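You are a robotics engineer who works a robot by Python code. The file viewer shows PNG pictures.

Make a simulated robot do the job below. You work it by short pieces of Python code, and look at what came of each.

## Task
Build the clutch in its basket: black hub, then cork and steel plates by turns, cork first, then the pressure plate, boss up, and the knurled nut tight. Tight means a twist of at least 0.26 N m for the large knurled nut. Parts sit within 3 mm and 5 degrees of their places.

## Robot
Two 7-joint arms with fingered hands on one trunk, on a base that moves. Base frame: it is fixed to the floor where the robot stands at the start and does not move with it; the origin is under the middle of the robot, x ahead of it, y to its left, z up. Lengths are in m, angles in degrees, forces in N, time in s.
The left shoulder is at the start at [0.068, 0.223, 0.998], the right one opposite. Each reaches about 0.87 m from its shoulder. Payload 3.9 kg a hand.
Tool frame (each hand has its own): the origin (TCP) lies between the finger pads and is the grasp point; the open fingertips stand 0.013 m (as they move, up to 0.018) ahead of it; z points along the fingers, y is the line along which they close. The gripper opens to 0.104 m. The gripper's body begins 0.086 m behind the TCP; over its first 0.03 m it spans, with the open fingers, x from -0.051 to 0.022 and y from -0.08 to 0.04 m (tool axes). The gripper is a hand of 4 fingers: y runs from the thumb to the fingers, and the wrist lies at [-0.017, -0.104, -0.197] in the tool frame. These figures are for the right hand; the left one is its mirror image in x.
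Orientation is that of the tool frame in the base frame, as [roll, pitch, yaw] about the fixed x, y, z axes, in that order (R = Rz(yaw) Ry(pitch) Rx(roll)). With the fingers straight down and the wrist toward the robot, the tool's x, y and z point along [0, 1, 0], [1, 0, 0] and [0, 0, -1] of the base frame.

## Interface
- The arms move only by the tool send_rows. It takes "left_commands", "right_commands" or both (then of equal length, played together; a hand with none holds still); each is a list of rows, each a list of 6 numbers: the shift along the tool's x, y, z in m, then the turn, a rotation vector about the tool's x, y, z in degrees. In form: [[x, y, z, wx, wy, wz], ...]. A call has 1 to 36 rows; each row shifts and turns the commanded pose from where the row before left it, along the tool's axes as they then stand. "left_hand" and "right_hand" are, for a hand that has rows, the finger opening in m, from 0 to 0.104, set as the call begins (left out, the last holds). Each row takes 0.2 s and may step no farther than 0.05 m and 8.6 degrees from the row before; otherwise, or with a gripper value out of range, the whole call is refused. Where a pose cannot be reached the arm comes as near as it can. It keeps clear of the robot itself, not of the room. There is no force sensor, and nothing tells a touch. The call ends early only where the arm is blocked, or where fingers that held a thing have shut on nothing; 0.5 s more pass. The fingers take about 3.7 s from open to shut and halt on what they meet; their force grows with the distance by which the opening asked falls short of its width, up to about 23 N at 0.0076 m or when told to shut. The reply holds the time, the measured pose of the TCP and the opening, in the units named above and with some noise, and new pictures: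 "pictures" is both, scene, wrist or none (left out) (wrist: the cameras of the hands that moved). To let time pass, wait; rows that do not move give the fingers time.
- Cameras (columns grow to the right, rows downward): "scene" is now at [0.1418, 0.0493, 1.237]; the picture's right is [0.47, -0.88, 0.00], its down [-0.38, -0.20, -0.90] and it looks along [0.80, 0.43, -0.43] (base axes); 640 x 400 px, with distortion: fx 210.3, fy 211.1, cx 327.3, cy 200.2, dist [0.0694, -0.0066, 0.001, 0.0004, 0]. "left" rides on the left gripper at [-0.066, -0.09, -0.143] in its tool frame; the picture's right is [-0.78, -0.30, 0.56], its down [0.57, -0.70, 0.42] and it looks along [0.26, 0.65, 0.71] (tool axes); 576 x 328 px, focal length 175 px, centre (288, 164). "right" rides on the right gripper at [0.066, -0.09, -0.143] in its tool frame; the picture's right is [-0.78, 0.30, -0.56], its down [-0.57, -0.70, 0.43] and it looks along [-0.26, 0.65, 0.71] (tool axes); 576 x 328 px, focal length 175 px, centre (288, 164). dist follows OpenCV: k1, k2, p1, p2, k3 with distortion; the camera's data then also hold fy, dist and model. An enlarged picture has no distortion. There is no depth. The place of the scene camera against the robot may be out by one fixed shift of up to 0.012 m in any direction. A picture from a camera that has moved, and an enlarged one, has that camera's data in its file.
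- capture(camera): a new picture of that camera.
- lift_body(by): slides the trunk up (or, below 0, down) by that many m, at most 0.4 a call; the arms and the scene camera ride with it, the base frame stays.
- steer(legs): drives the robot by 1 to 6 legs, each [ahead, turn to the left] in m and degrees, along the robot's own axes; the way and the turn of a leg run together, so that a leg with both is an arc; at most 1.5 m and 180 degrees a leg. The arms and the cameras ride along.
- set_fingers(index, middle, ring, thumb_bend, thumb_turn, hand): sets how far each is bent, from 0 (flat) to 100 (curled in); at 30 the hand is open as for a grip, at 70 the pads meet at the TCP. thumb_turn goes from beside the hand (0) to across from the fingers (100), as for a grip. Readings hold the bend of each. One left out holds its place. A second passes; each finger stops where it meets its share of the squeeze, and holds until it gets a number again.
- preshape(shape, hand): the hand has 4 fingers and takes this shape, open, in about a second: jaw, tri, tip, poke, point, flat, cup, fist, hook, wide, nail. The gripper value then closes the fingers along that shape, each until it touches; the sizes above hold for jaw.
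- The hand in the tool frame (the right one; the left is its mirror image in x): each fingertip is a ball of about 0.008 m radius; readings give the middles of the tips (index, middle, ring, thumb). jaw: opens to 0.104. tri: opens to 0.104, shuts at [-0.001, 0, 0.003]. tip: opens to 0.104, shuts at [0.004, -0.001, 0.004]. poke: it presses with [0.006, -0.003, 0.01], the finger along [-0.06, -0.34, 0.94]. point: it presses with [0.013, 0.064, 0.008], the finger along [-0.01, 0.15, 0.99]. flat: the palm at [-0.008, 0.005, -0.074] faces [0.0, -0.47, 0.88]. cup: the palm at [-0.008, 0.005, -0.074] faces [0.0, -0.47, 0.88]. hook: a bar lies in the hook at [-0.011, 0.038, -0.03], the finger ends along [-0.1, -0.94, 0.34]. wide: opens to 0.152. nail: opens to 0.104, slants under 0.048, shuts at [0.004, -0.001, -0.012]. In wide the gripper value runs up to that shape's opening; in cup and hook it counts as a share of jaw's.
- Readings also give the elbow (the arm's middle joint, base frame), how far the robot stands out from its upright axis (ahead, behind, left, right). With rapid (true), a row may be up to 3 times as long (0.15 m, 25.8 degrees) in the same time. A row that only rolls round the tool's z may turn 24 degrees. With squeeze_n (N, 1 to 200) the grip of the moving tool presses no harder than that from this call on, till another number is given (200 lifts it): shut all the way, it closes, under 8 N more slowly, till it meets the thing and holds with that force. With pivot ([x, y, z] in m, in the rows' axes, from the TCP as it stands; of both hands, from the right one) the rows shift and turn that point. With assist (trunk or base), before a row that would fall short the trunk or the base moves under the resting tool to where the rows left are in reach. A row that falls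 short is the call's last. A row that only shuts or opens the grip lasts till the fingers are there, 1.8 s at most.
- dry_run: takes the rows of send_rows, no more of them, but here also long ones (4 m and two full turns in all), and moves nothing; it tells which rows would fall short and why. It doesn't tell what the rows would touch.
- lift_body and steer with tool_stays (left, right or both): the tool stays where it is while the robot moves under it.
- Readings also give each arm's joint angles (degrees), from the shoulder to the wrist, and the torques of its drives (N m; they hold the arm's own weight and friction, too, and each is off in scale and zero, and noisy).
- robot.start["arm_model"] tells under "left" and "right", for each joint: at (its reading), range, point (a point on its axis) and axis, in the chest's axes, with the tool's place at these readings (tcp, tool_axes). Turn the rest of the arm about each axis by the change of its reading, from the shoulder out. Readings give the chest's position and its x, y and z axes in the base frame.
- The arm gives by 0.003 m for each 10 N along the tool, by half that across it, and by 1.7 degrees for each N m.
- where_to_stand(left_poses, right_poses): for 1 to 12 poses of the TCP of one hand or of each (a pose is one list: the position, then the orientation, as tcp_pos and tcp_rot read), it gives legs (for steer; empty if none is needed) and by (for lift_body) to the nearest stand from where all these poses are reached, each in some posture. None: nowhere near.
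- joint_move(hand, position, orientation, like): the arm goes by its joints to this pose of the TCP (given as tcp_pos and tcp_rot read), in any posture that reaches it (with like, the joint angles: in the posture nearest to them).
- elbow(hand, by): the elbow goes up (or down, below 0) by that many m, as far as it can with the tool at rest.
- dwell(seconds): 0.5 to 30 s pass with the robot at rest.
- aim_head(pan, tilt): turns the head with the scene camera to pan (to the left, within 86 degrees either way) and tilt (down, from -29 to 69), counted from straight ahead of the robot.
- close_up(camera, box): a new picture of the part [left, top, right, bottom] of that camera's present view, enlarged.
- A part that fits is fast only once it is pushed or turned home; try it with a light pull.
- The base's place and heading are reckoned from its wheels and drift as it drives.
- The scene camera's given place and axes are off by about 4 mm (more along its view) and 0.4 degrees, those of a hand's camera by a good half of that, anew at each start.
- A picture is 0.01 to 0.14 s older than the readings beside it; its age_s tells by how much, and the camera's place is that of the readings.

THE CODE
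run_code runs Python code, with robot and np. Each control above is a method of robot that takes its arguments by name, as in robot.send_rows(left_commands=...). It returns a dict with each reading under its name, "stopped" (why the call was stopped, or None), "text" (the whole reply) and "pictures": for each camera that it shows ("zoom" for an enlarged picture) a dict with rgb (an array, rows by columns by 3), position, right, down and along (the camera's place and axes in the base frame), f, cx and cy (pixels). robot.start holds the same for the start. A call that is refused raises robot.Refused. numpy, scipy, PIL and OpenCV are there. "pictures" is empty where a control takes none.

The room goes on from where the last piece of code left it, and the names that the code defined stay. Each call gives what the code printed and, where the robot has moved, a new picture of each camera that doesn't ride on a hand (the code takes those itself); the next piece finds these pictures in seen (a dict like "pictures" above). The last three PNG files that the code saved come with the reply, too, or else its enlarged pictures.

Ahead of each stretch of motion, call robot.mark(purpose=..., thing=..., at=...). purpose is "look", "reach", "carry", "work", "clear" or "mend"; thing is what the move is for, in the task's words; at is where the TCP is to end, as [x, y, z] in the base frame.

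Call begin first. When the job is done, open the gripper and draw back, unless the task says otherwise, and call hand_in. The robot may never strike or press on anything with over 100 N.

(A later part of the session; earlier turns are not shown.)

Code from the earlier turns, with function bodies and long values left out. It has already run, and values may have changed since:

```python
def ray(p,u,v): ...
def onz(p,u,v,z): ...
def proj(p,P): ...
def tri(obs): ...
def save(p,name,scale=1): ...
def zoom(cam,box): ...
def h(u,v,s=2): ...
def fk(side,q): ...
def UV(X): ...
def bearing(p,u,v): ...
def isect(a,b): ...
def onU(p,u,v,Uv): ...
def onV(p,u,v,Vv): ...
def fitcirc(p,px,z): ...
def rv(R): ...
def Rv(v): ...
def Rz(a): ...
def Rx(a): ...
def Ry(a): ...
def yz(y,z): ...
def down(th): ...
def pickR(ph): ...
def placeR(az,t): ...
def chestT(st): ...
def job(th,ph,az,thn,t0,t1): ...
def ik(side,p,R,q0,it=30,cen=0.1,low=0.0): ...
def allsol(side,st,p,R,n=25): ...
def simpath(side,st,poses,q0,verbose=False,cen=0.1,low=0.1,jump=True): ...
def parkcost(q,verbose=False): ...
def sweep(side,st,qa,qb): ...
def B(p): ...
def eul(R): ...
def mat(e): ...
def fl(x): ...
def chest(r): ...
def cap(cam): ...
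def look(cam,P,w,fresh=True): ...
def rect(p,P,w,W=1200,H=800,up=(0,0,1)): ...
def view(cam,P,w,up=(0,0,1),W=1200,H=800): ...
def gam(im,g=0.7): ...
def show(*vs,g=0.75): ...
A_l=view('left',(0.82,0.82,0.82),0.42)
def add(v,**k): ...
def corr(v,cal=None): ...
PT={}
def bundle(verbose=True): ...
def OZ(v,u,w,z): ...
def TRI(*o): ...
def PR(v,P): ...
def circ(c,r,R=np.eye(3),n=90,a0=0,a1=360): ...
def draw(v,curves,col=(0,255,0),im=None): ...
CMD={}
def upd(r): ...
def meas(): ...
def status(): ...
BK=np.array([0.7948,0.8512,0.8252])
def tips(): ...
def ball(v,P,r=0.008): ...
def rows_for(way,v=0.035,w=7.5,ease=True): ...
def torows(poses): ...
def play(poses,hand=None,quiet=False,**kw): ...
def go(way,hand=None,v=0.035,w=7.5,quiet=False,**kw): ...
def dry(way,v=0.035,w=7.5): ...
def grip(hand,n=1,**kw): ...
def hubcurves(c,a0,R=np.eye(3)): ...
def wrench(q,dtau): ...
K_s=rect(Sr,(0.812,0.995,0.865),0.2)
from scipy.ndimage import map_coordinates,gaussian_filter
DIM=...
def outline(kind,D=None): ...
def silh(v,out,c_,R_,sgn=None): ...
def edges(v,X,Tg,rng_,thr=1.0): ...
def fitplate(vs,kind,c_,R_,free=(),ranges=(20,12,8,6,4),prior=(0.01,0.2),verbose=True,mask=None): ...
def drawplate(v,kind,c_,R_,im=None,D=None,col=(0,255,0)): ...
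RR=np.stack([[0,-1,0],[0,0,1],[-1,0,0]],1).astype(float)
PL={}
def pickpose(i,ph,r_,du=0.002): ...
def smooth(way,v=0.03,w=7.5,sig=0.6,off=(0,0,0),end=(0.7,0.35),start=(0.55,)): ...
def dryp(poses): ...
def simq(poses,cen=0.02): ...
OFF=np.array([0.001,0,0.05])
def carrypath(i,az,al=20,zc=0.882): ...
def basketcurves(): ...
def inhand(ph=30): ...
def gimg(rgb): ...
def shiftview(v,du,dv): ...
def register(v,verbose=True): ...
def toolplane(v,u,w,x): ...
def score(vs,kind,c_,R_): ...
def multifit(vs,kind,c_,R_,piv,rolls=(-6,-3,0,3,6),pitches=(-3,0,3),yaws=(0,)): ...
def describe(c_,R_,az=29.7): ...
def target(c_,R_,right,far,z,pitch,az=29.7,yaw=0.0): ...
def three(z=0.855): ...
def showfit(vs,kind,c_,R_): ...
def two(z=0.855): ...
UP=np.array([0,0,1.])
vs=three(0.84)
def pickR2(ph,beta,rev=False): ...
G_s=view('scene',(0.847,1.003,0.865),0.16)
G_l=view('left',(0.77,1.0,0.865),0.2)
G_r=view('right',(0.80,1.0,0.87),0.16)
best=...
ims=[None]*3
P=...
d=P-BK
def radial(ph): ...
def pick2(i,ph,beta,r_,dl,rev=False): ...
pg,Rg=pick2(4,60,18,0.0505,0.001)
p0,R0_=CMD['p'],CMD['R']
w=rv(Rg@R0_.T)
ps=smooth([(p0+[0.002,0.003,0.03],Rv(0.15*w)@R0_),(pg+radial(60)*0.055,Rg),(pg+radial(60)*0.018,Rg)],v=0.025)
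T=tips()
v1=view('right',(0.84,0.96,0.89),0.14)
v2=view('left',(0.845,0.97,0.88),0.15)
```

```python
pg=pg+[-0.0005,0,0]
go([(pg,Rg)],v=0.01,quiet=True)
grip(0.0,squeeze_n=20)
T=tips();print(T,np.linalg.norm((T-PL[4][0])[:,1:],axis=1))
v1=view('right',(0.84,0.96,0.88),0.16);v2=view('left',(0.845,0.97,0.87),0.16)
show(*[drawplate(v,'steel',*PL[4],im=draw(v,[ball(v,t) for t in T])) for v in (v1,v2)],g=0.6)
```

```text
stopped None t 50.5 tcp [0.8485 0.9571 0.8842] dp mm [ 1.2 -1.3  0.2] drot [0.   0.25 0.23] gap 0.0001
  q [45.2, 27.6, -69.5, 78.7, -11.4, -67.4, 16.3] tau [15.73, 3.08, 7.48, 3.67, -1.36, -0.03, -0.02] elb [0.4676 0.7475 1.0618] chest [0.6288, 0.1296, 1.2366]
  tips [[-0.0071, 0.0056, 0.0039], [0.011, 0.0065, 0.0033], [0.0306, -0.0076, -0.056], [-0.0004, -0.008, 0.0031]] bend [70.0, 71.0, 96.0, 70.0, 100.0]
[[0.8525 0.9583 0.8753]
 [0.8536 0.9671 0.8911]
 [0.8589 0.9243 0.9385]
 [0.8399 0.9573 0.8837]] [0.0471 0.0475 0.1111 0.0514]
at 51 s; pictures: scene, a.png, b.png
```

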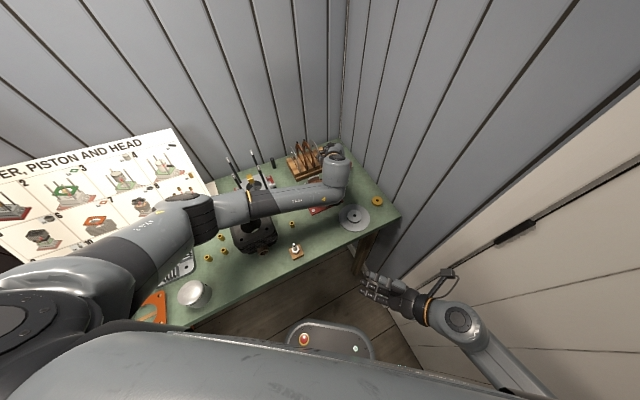

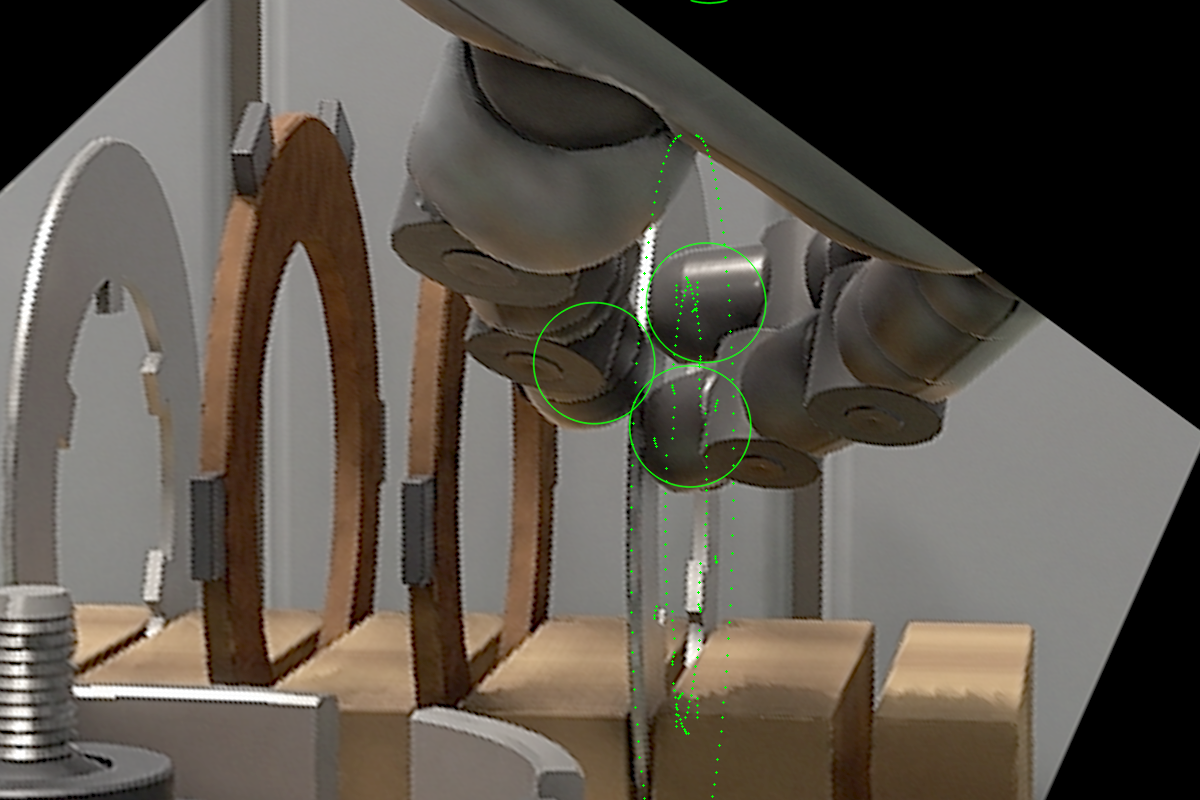

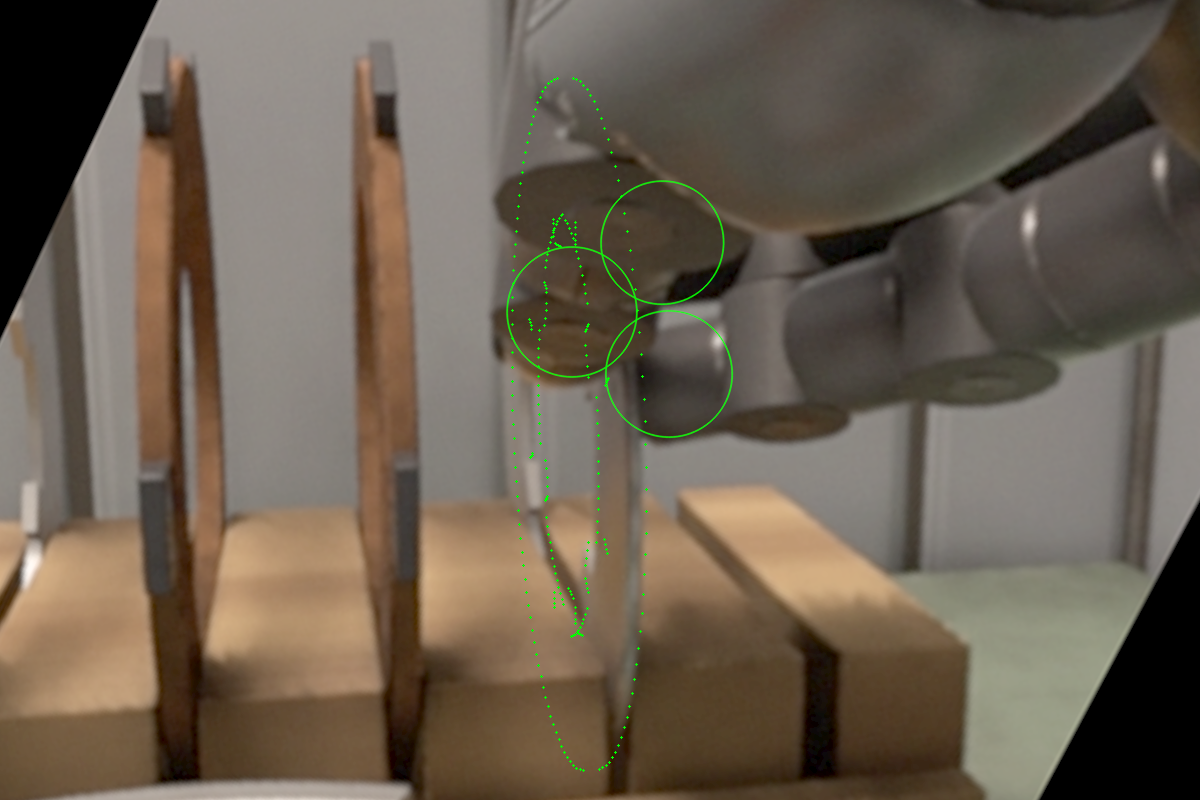

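```python
def carry2(ph,beta,az,al=20,zc=0.882,rev=False,off=OFF):
    p0=CMD['p'];d=radial(min(ph,22));pre=[]
    n=int(np.ceil(beta/7))
    for k in range(1,n+1): pre.append((p0+d*0.02*(k/n)**1.7,pickR2(ph,beta*(1-k/n),rev)))
    keep=dict(CMD)
    if pre: CMD.update(p=pre[-1][0],R=pre[-1][1])
    Ra=CMD['R'];c0=p0+Ra@off;Rb=placeR(az,al);Rm=pickR2(ph+(60-ph)*0.5,0,rev);w=rv(Rb@Rm.T)
    zt=0.93 if c0[0]>0.84 else 0.942
    ps=smooth([(c0+d*0.048,Ra),(np.array([c0[0],0.92,zt]),Rm),(np.array([(c0[0]+BK[0])/2,0.865,zt+0.003]),Rv(w*0.45)@Rm),(np.r_[BK[:2],0.915],Rv(w*0.9)@Rm),(np.r_[BK[:2],zc],Rb)],off=off,v=0.025,start=(0.6,0.8) if pre else (0.4,0.6))
    CMD.update(keep);return pre+ps
OFF=np.array([0.0025,0,0.051])
ps=carry2(60,18,31.7,al=22,off=OFF);dryp(ps);print(simq(ps)[::4])
robot.mark(purpose='carry',thing='first steel plate',at=fl(B(np.r_[BK[:2],0.854]-placeR(31.7,26)@OFF)))
play(ps)
vs=three(0.865)
c_,R_=multifit(vs[:2],'steel',*inhand(),meas()[0],pitches=(-9,-6,-3,0,3));describe(c_,R_,31.7)
p,R=meas();print('in tool',R.T@(c_-p),R.T@R_[:,2]);showfit(vs,'steel',c_,R_)
```

```text
23 every row is in reach
[[ 43.    32.   -69.    83.   -14.   -61.    18.     0.     0.45   0.75   1.06]
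 [ 41.    42.   -68.    97.   -16.   -54.    18.     0.     0.4    0.76   1.08]
 [ 42.    44.   -73.   112.   -11.   -64.     5.     0.     0.39   0.77   1.09]
 [ 50.    51.   -81.   122.     2.   -66.   -18.     0.     0.38   0.79   1.13]
 [ 58.    56.   -89.   127.    16.   -68.   -43.     0.     0.38   0.81   1.17]
 [ 66.    56.   -97.   128.    27.   -71.   -67.     0.     0.4    0.81   1.2 ]]
stopped None t 55.6 tcp [0.77   0.8116 0.9009] dp mm [ 2.1 -2.4 -0.2] drot [ 0.09 -0.05 -0.  ] gap 0.0001
  q [68.2, 53.9, -100.8, 126.0, 27.8, -71.6, -71.2] tau [12.91, 4.26, 8.09, 2.15, -1.48, -0.21, -0.08] elb [0.41   0.8169 1.1992] chest [0.6287, 0.1296, 1.2368]
  tips [[-0.0071, 0.0056, 0.0039], [0.0116, 0.0053, 0.0042], [0.0295, -0.0046, -0.0656], [-0.0004, -0.0068, 0.0014]] bend [70.0, 71.0, 100.0, 70.0, 100.0]
reg right -6 4 mm [-0.92  0.62]
reg left -22 -6 mm [-3.76 -1.03]
reg scene -1 0 mm [-0.17  0.  ]
[387, 386, 385, 249, 243, 226, 209, 204]
right -0.6 far -0.2 up 57.9 mm; pitch 21.9 roll(right down) -3.2 yaw(cw) -1.4
in tool [-0.0011 -0.0007  0.0515] [-0.0567 -0.9984  0.0003]
at 56 s; pictures: scene, a.png, b.png, c.png
```

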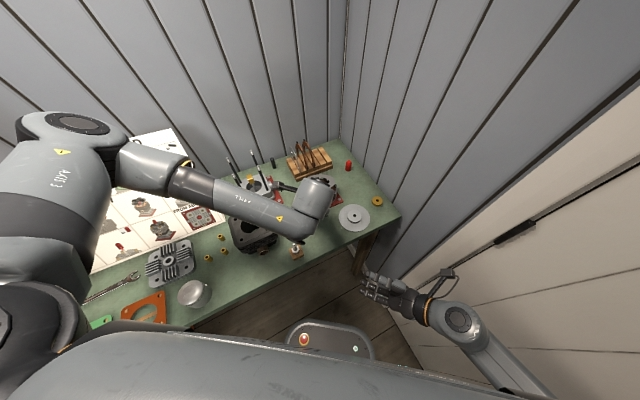

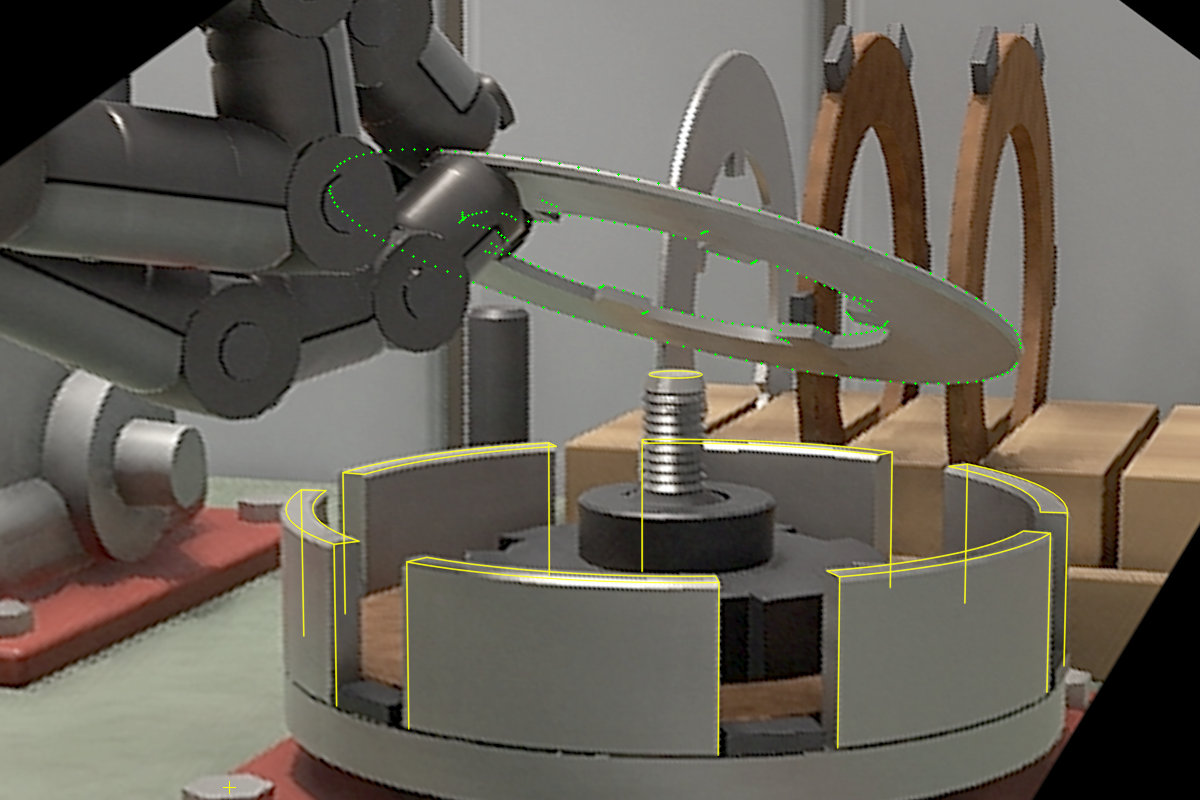

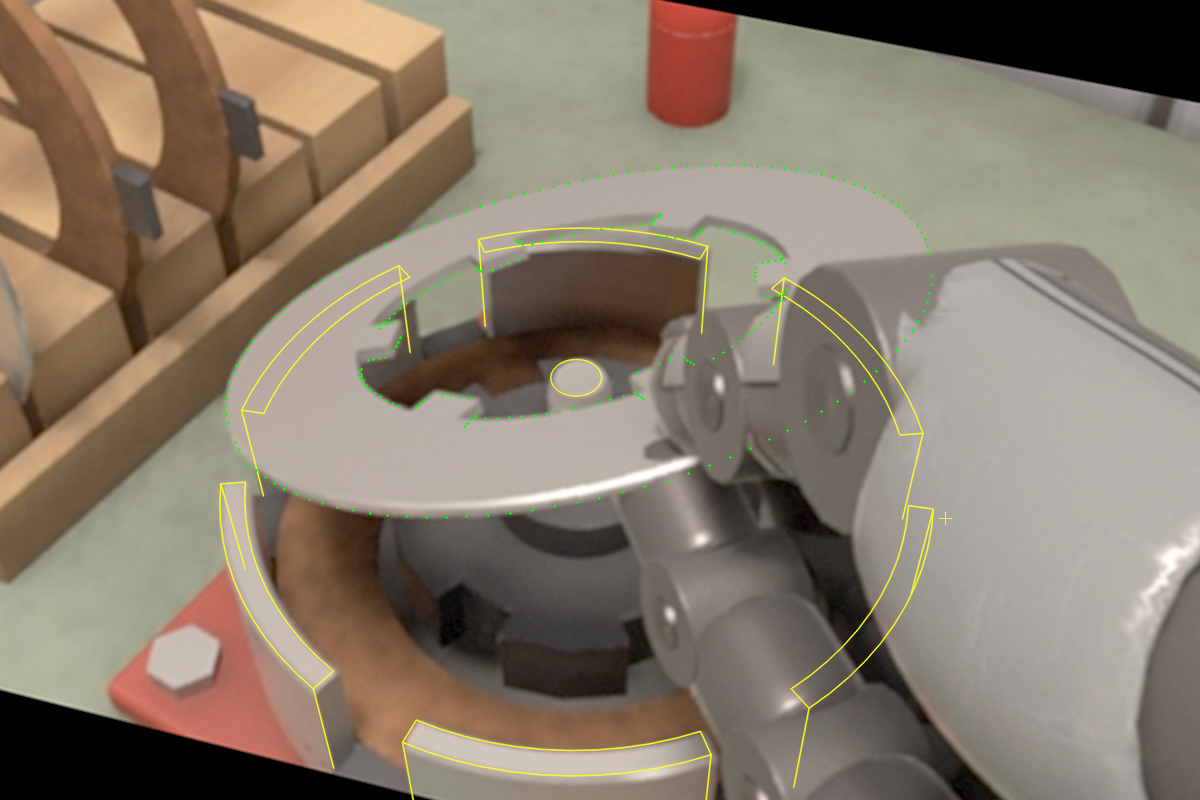

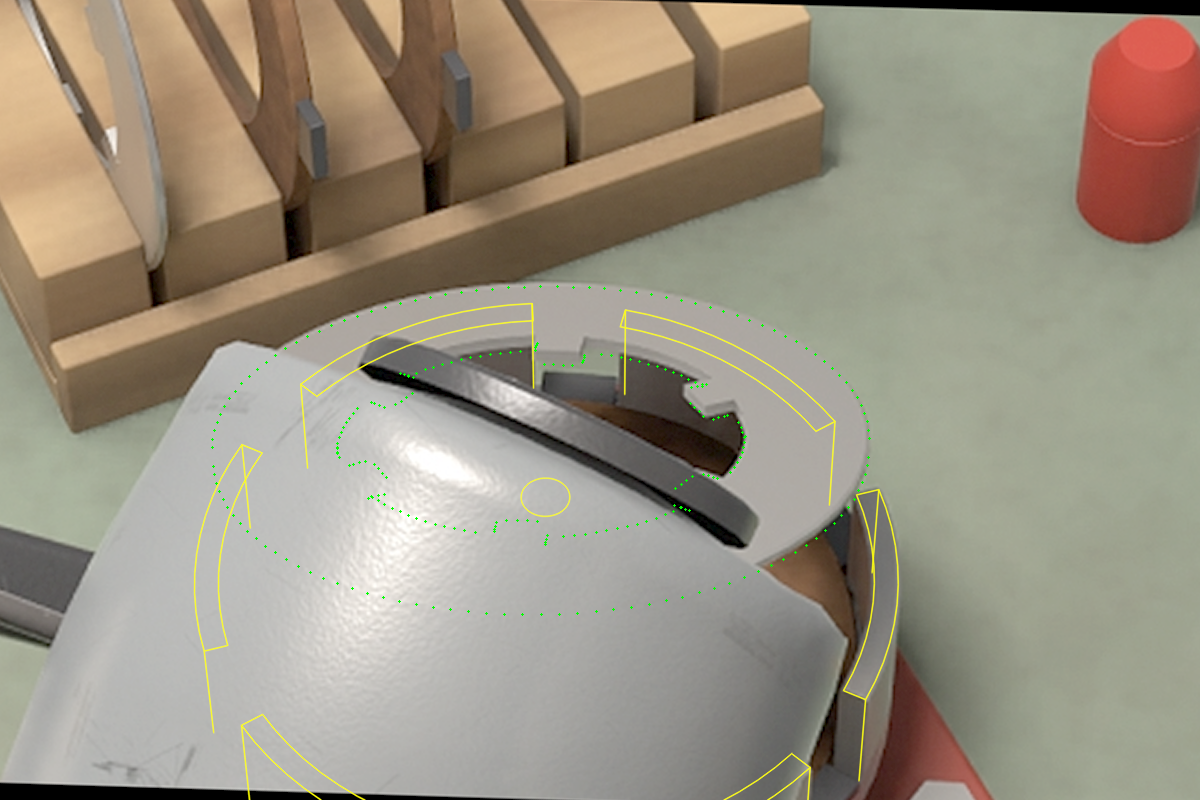

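```python
def leftcurves():
    cs=[]
    for k in range(6):
        a0=90-(29.7+8.05+60*k);a1=a0-43.9
        for r_ in (0.059,0.055):
            cs.append(circ(np.r_[BK[:2],0.8478],r_,n=20,a0=a0,a1=a1));cu=cs[-1]
            for e in (cu[0],cu[-1]):cs.append(np.array([np.r_[e[:2],z_] for z_ in np.linspace(BK[2],0.8478,12)]))
    cs.append(circ(np.r_[BK[:2],0.8673],0.004,n=16))
    cs.append(np.linspace(PT['rackFL'],PT['rackFL']+[0.153,0.0007,0],30))
    return cs
_reg0=register
def register(v,verbose=True):
    if v['cam']!='left': return _reg0(v,verbose)
    H,W=v['rgb'].shape[:2];gx,gy=gimg(v['rgb']);N=36;cs=leftcurves()[:-1];res=[]
    for dz in np.arange(-0.005,0.0051,0.001):
        w=dict(v,position=v['position']+dz*v['along']);sc=np.zeros((2*N+1,2*N+1))
        for cu in cs:
            px=PR(w,cu);t=np.diff(px,axis=0);t/=np.linalg.norm(t,axis=1)[:,None];px=np.round((px[1:]+px[:-1])/2).astype(int)
            p0=PR(v,(cu[1:]+cu[:-1])/2)
            for (u_,v_),tt,q in zip(px,t,p0):
                if N+18<=q[0]<W-N-18 and N+14<=q[1]<H-N-14: sc+=(gx[v_-N:v_+N+1,u_-N:u_+N+1]*tt[1]-gy[v_-N:v_+N+1,u_-N:u_+N+1]*tt[0])**2
        j,i=np.unravel_index(sc.argmax(),sc.shape);res.append((sc.max(),dz,i-N,j-N))
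    s_,dz,du,dv=max(res);v['position']=v['position']+dz*v['along'];s=shiftview(v,du,dv)
    if verbose:print('reg left',du,dv,'mm',np.round(s,2),'dz',round(dz*1000),[round(r[0]) for r in res])
    return v
register(vs[1])
c_,R_=multifit(vs,'steel',c_,R_,c_,rolls=(-1,0,1),pitches=(-1,0,1));describe(c_,R_,31.7)
pa,Ra,_,_=target(c_,R_,0,0.004,0.878,25.5,31.7)
pb,Rb,ct,Rt=target(c_,R_,0,0.0045,0.863,26.5,31.7)
go([(pa,Ra),(pb,Rb)],v=0.008,w=4)
def two(z=0.85):
    return [register(v) for v in (view('right',np.r_[BK[:2],z]+[-0.01,-0.01,0.005],0.18),view('left',np.r_[BK[:2],z-0.01],0.19))]
vs=two()
c_,R_=multifit(vs,'steel',ct,Rt,ct,rolls=(-1.5,0,1.5),pitches=(-1.5,0,1.5));describe(c_,R_,31.7);showfit(vs,'steel',c_,R_)
```

```text
reg left 3 4 mm [0.51 0.69] dz -1 [100, 100, 104, 109, 111, 110, 109, 106, 103, 98, 95]
[491, 491, 490, 489, 489, 488, 488, 488]
right -1.0 far 1.1 up 57.7 mm; pitch 21.9 roll(right down) -3.4 yaw(cw) -1.0
stopped None t 56.9 tcp [0.7713 0.8192 0.8858] dp mm [ 0.6  0.9 -0.1] drot [ 0.23 -0.04  0.19] gap 0.0001
  q [69.5, 52.2, -100.6, 122.7, 34.8, -70.1, -77.0] tau [13.79, 4.46, 7.95, 2.29, -1.52, -0.19, -0.12] elb [0.4205 0.814  1.2023] chest [0.6288, 0.1297, 1.2368]
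  tips [[-0.0071, 0.0054, 0.0038], [0.0112, 0.0041, 0.0036], [0.0295, -0.0046, -0.0656], [0.0003, -0.0076, 0.0028]] bend [70.0, 71.0, 100.0, 70.0, 100.0]
reg right -6 4 mm [-0.92  0.61]
reg left -10 9 mm [-1.6   1.44] dz -2 [120, 120, 121, 123, 121, 122, 122, 118, 111, 103, 95]
[359, 359, 358, 280, 276, 271, 271, 270]
right 2.0 far 3.8 up 36.7 mm; pitch 29.3 roll(right down) -0.1 yaw(cw) 1.1
at 57 s; pictures: scene, a.png, b.png
```

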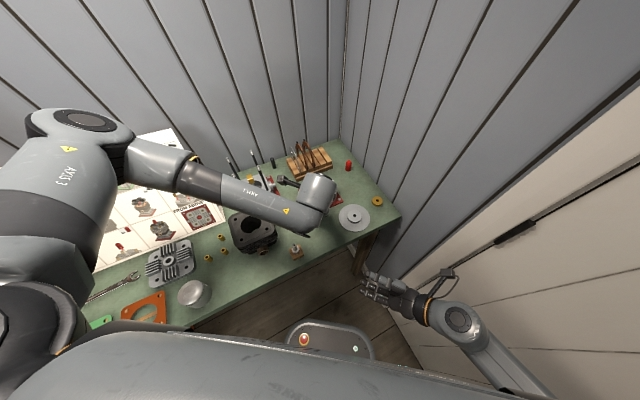

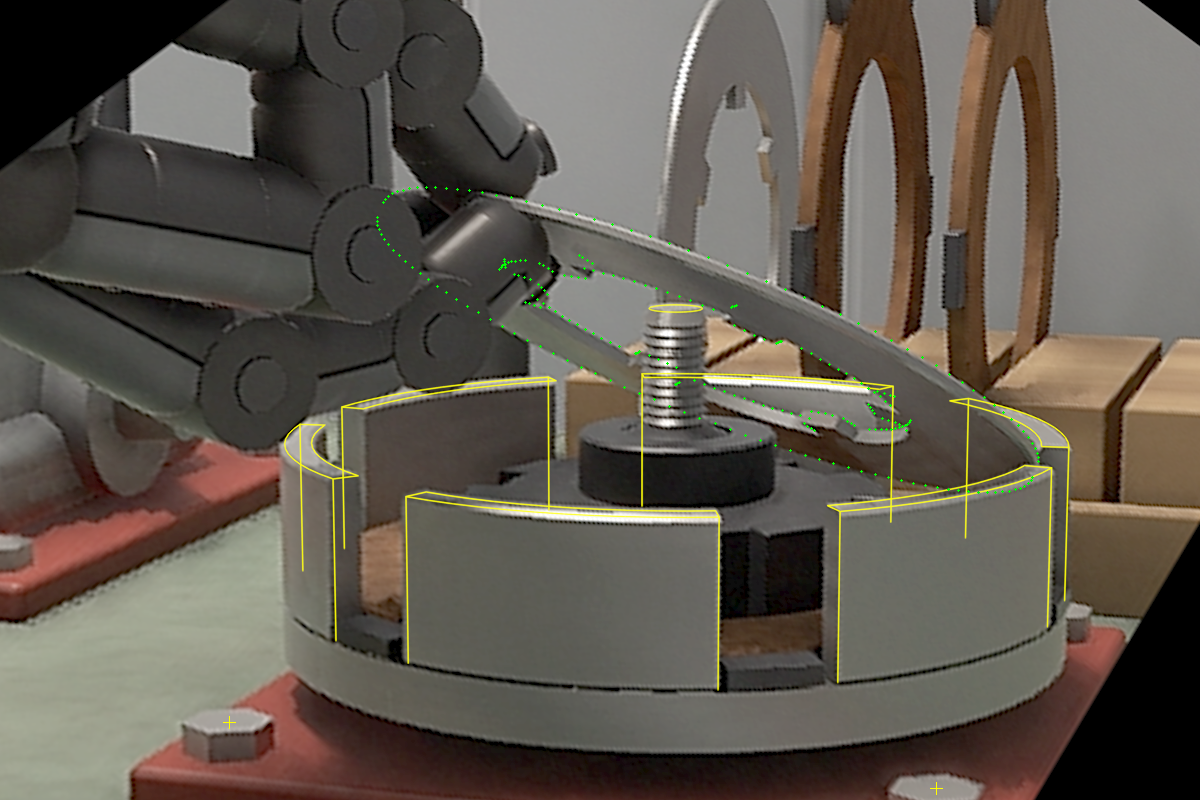

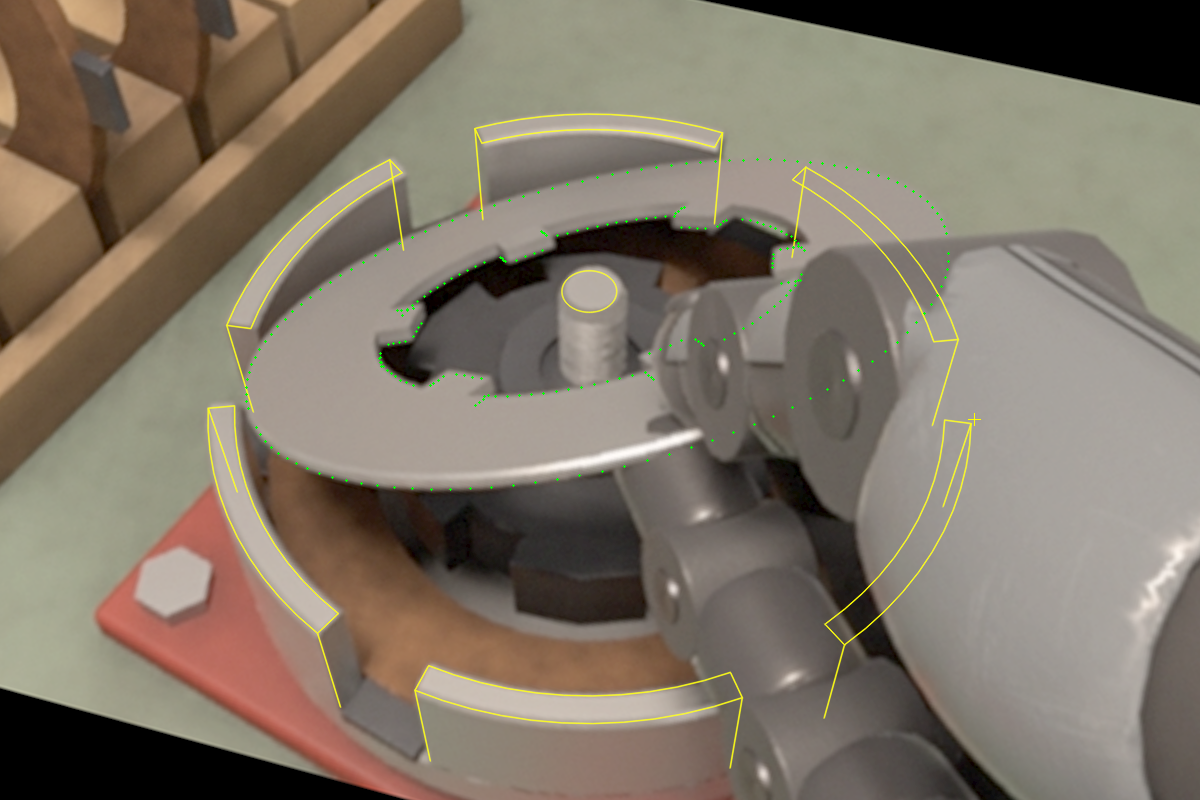

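```python
print('in tool',CMD['R'].T@(c_-CMD['p']))
pb,Rb,ct,Rt=target(c_,R_,0.0002,0.0054,0.8558,29.2,31.7)
pa=np.r_[pb[:2],CMD['p'][2]-0.0015]
play([(pa,Rb),(pb,Rb)])
vs=two()
c_,R_=multifit(vs,'steel',ct,Rt,ct,rolls=(-1.5,0,1.5),pitches=(-1.5,0,1.5));describe(c_,R_,31.7);showfit(vs,'steel',c_,R_)
print('in tool',CMD['R'].T@(c_-CMD['p']))
```

```text
in tool [0.0037 0.0013 0.0522]
stopped None t 57.7 tcp [0.7705 0.8179 0.8792] dp mm [-0.1 -2.  -1.2] drot [ 0.01  0.03 -0.21] gap 0.0001
  q [69.2, 51.3, -100.8, 121.6, 34.8, -70.4, -76.7] tau [13.33, 4.38, 8.04, 2.5, -1.49, -0.24, -0.09] elb [0.4247 0.8144 1.1995] chest [0.6287, 0.1296, 1.2368]
  tips [[-0.0071, 0.0054, 0.0038], [0.0112, 0.0041, 0.0036], [0.0295, -0.0046, -0.0656], [0.0003, -0.0076, 0.0028]] bend [70.0, 71.0, 100.0, 70.0, 100.0]
reg right -6 4 mm [-0.92  0.61]
reg left -1 0 mm [-0.16  0.  ] dz -1 [115, 120, 123, 124, 125, 124, 121, 115, 105, 99, 99]
[368, 366, 365, 365, 365, 365, 364, 364]
right 0.9 far 4.8 up 30.6 mm; pitch 29.9 roll(right down) 0.1 yaw(cw) 1.2
in tool [0.0044 0.0022 0.0521]
at 58 s; pictures: scene, a.png, b.png
```

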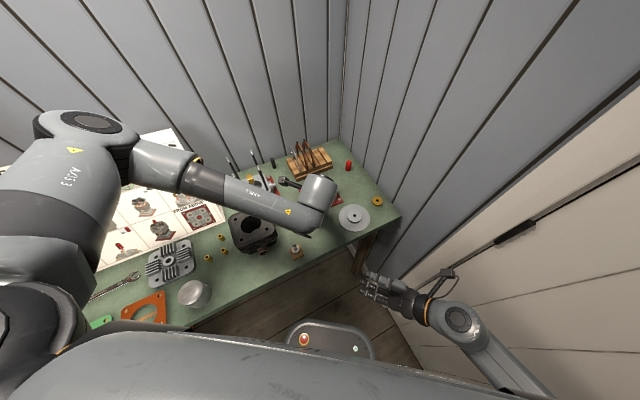

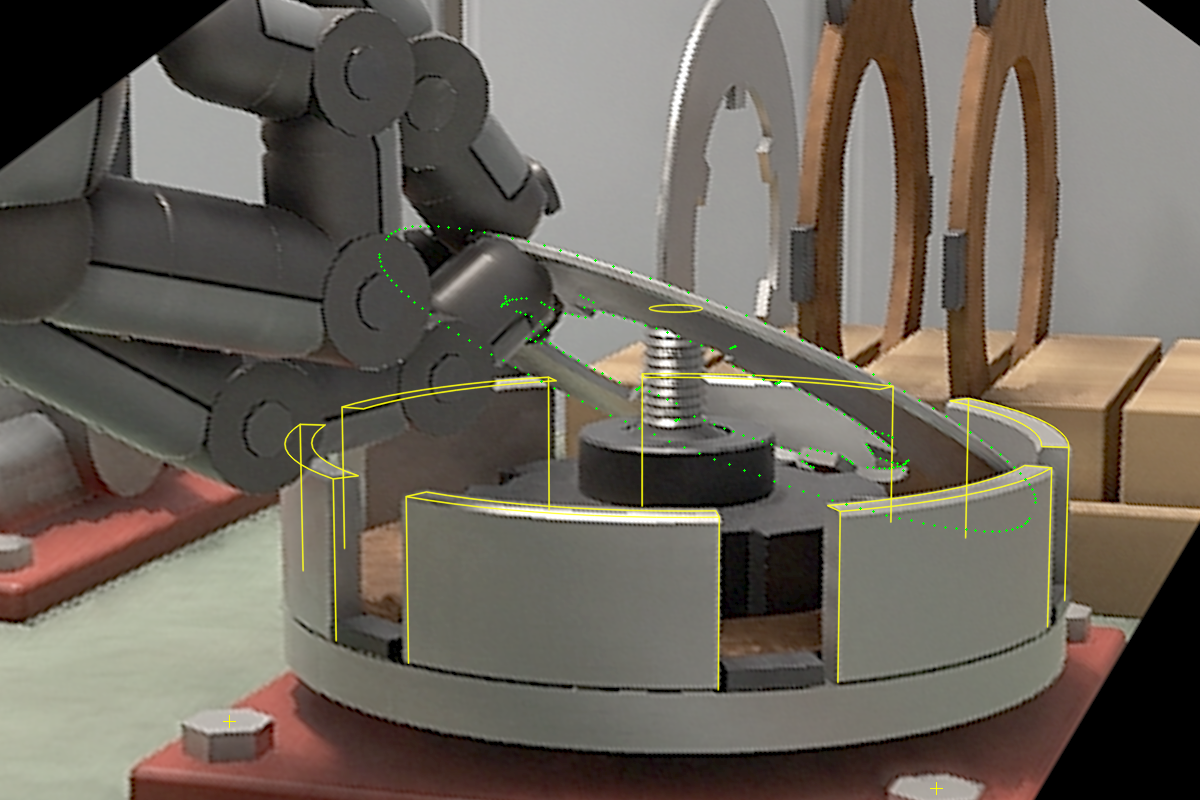

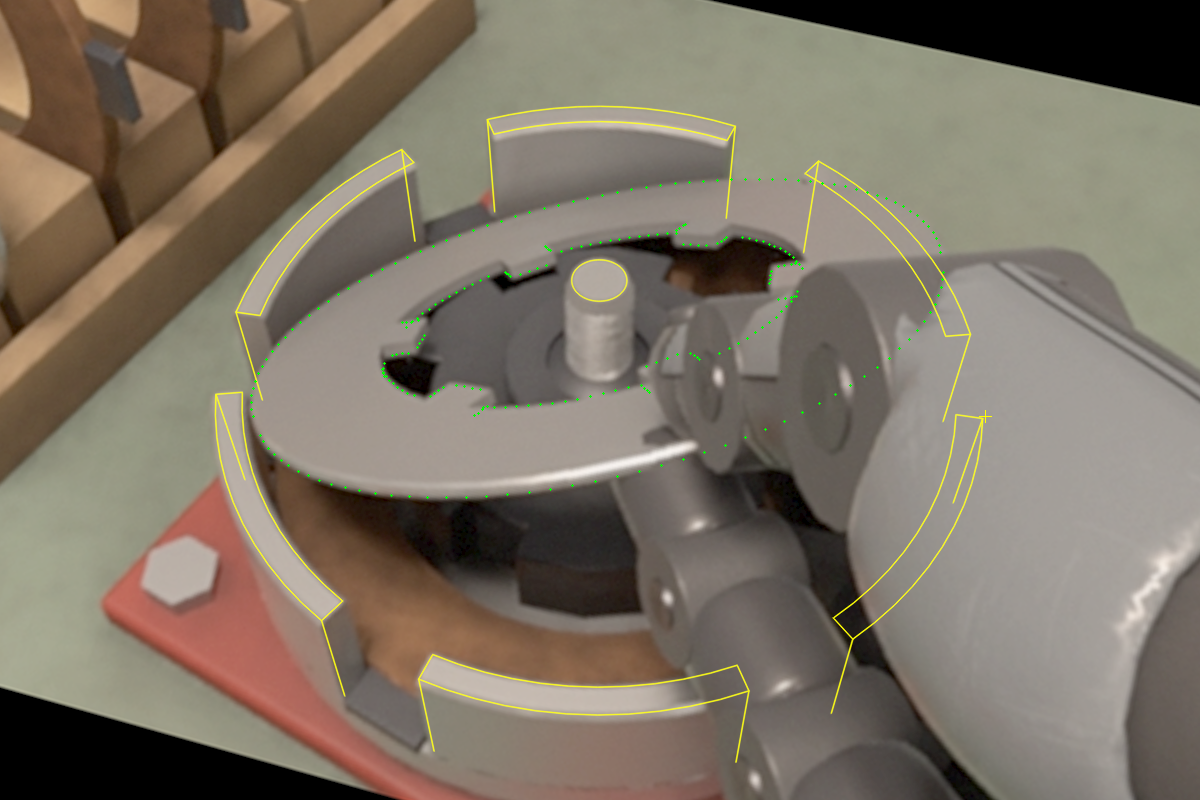

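```python
AZ=31.7;FAR=Rz(-AZ)@np.array([0,1.,0]);RT=Rz(-AZ)@np.array([1.,0,0])
p0,R0_=CMD['p']-0.0005*RT+0.0005*FAR+0.0004*UP,Rz(1.0)@CMD['R']
play([(p0,R0_)],quiet=True)
vs=two();c_,R_=multifit(vs,'steel',c_-0.001*RT,R_,c_,rolls=(0,),pitches=(-1,0,1));describe(c_,R_,AZ)
if abs((c_-BK)@RT)<0.0007:
    robot.mark(purpose='clear',thing='first steel plate',at=fl(B(p0-0.028*FAR)))
    play([(p0+0.0012*FAR+0.0003*UP,R0_),(p0+0.0025*FAR+0.0006*UP,R0_),(p0+0.003*FAR+0.001*UP,R0_)],hand=0.013)
    vs=two();c2,R2=multifit(vs,'steel',c_,R_,c_+0.046*FAR-0.0265*UP,rolls=(-2,0,2),pitches=(0,2,4,6));describe(c2,R2,AZ);showfit(vs,'steel',c2,R2)
```

```text
reg right -6 3 mm [-0.92  0.46]
reg left -4 1 mm [-0.63  0.16] dz 1 [107, 109, 112, 115, 116, 118, 119, 116, 109, 100, 96]
[359, 357, 357]
right -0.7 far 5.7 up 30.3 mm; pitch 30.0 roll(right down) -0.5 yaw(cw) 0.8
stopped None t 59.4 tcp [0.7727 0.8224 0.8812] dp mm [ 0.7 -0.8 -0.6] drot [-0.24  0.19 -0.19] gap 0.0114
  q [69.4, 51.1, -100.4, 121.1, 35.5, -70.7, -76.4] tau [13.68, 4.18, 7.69, 1.8, -1.28, -0.2, -0.12] elb [0.4233 0.8164 1.1999] chest [0.6287, 0.1296, 1.2368]
  tips [[-0.0082, 0.0131, 0.0039], [0.0112, 0.013, 0.0029], [0.0299, -0.0058, -0.0605], [-0.0005, -0.0145, 0.0028]] bend [65.0, 66.0, 99.0, 65.0, 100.0]
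reg right -6 4 mm [-0.92  0.61]
reg left -12 0 mm [-1.9  0. ] dz 0 [107, 111, 113, 115, 120, 122, 121, 120, 115, 107, 97]
[305, 304, 304, 303, 302, 294, 232, 230]
right -0.5 far 4.7 up 28.3 mm; pitch 27.3 roll(right down) -0.1 yaw(cw) 0.3
at 59 s; pictures: scene, a.png, b.png
```

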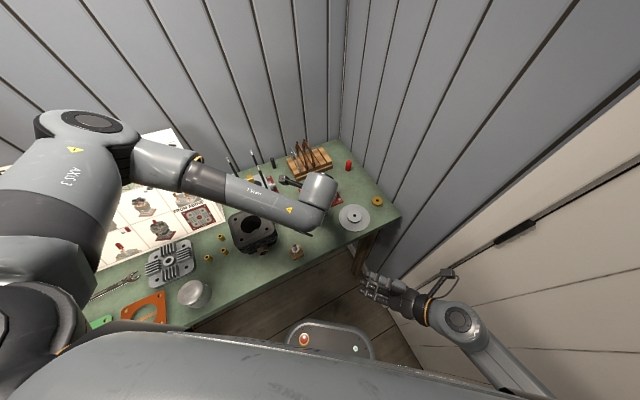

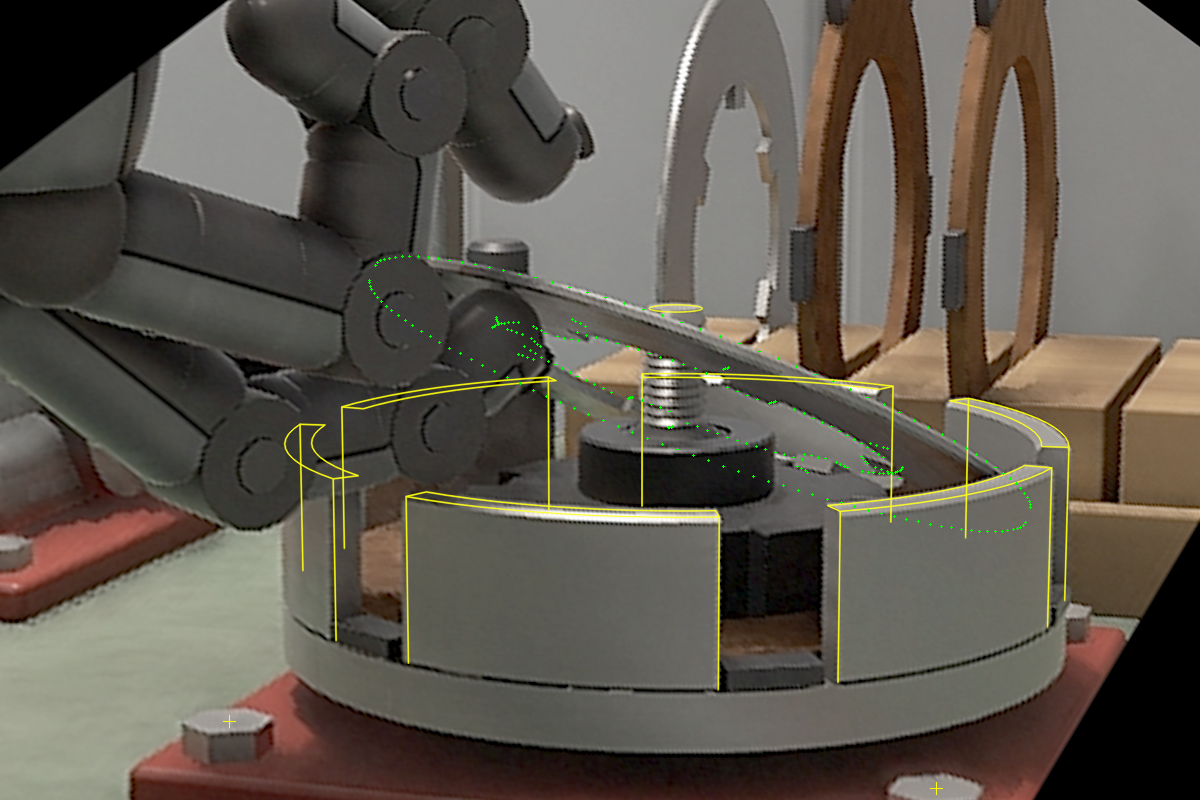

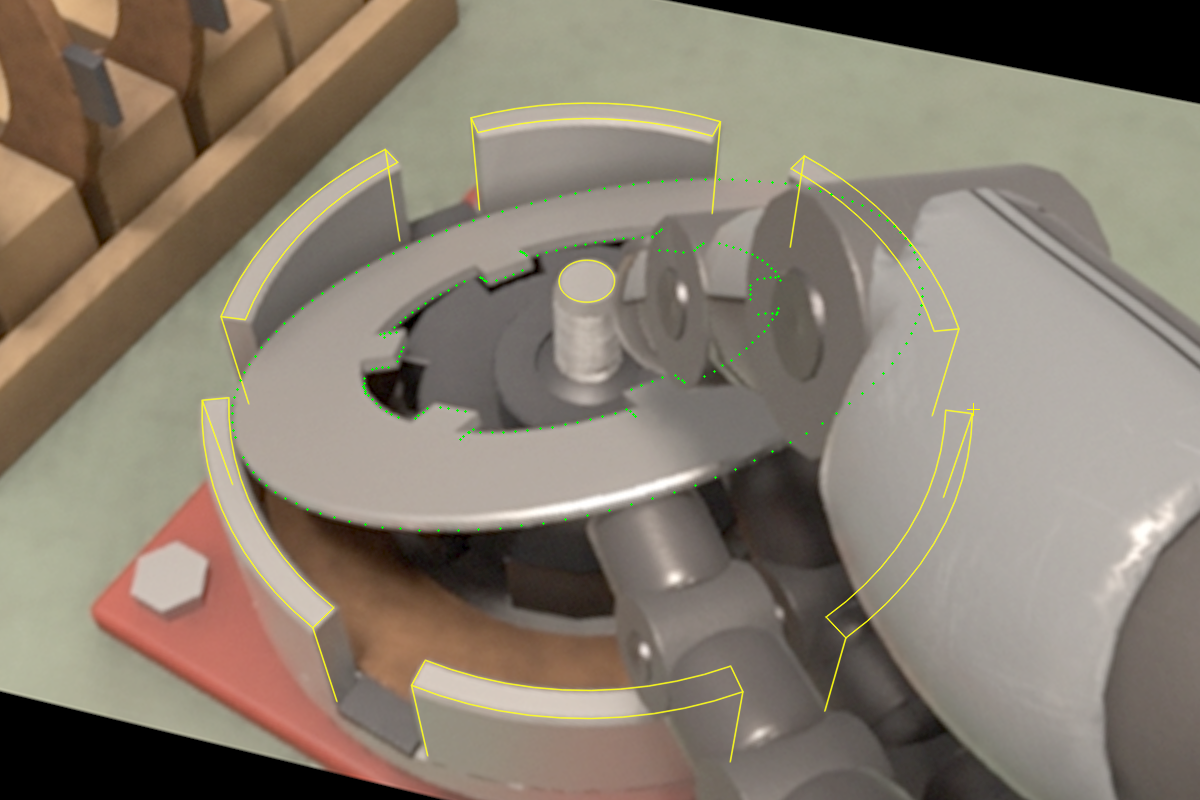

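```python
p1=CMD['p']
play([(p1-0.003*FAR+0.0005*RT,R0_),(p1-0.006*FAR+0.001*RT,R0_)],quiet=True)
vs=two();c3,R3=multifit(vs,'steel',c2-0.001*FAR,R2,c2+0.047*FAR-0.025*UP,rolls=(-1.5,0,1.5),pitches=(0,1.5,3));describe(c3,R3,AZ);showfit(vs,'steel',c3,R3)
print(Rz(AZ)@(tips()-BK).T)
```

```text
reg right -6 4 mm [-0.92  0.61]
reg left -13 -1 mm [-2.05 -0.16] dz 1 [120, 120, 122, 124, 127, 129, 131, 128, 121, 113, 106]
[322, 321, 321, 321, 321, 320, 307, 285]
right 0.0 far 4.4 up 26.8 mm; pitch 25.7 roll(right down) 0.3 yaw(cw) -0.3
[[-0.0102  0.0089  0.0295 -0.001 ]
 [-0.0456 -0.0453 -0.0889 -0.0342]
 [ 0.043   0.04    0.0856  0.0677]]
at 60 s; pictures: scene, a.png, b.png
```

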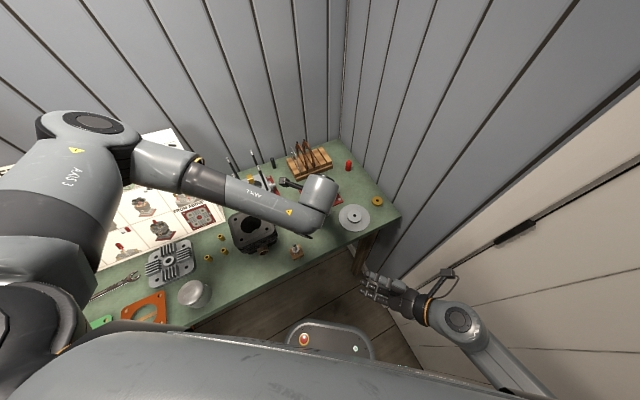

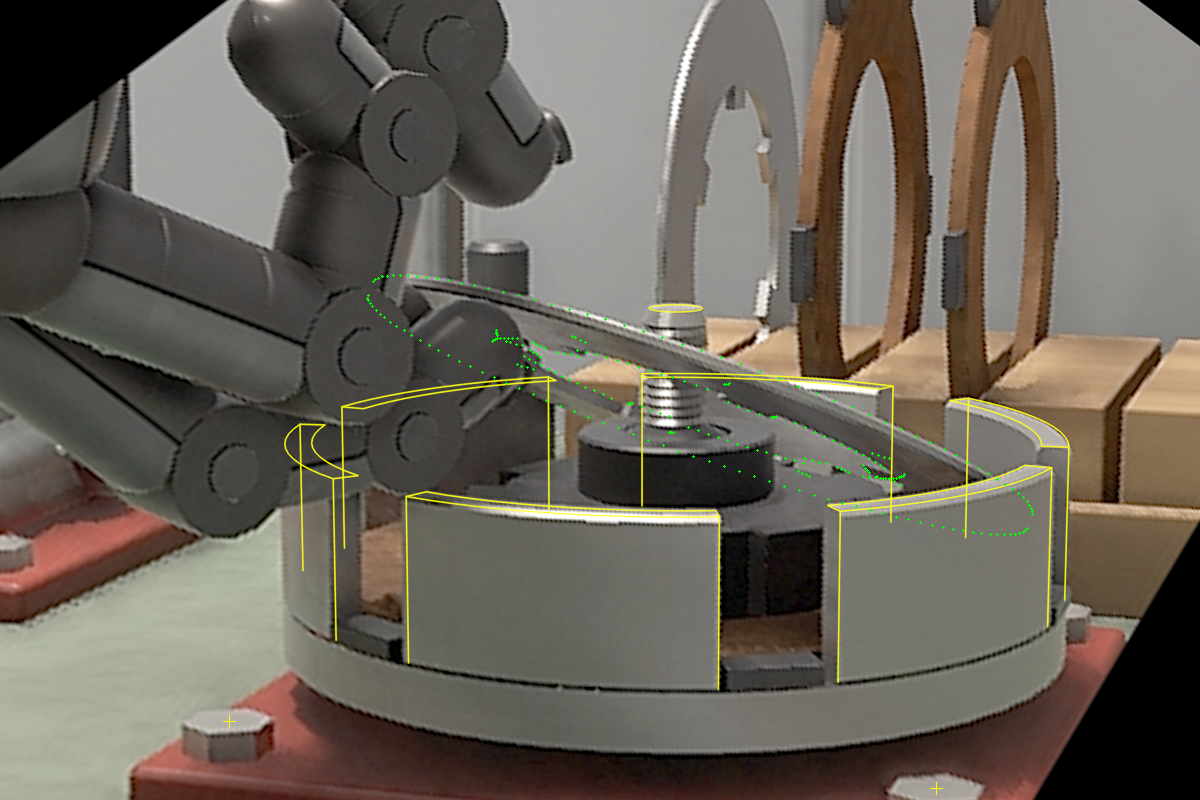

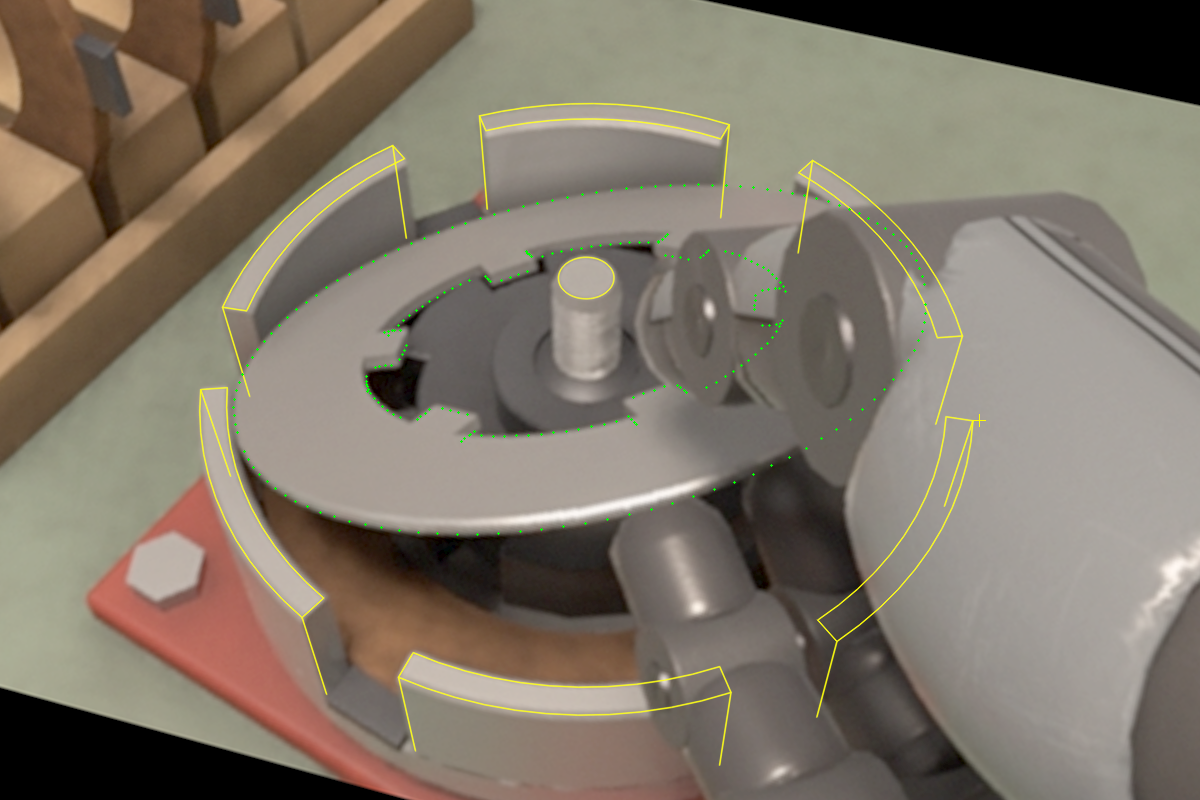

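```python
p2=CMD['p']
play([(p2-ds*FAR+dz*UP,R0_) for ds,dz in [(0.004,0),(0.009,0),(0.015,0.001),(0.021,0.004)]])
vs=three(0.84)
showfit(vs,'steel',BK+[0,0,0.005],Rz(-AZ+30))
```

```text
stopped None t 61.6 tcp [0.76   0.8    0.8853] dp mm [ 1.3  0.3 -0.5] drot [-0.24  0.19 -0.19] gap 0.0134
  q [68.7, 51.8, -101.0, 125.6, 33.5, -73.7, -73.7] tau [13.33, 3.7, 7.52, 2.02, -1.18, -0.17, -0.12] elb [0.4204 0.8156 1.1943] chest [0.6286, 0.1295, 1.2368]
  tips [[-0.0082, 0.0154, 0.0039], [0.0111, 0.0146, 0.0052], [0.0296, -0.0075, -0.0545], [-0.0005, -0.0145, 0.0028]] bend [65.0, 65.0, 95.0, 65.0, 100.0]
reg right -6 4 mm [-0.91  0.61]
reg left -1 7 mm [-0.16  1.11] dz 0 [114, 122, 127, 134, 142, 149, 147, 146, 139, 131, 121]
reg scene 1 1 mm [0.16 0.16]
at 62 s; pictures: scene, a.png, b.png, c.png
```

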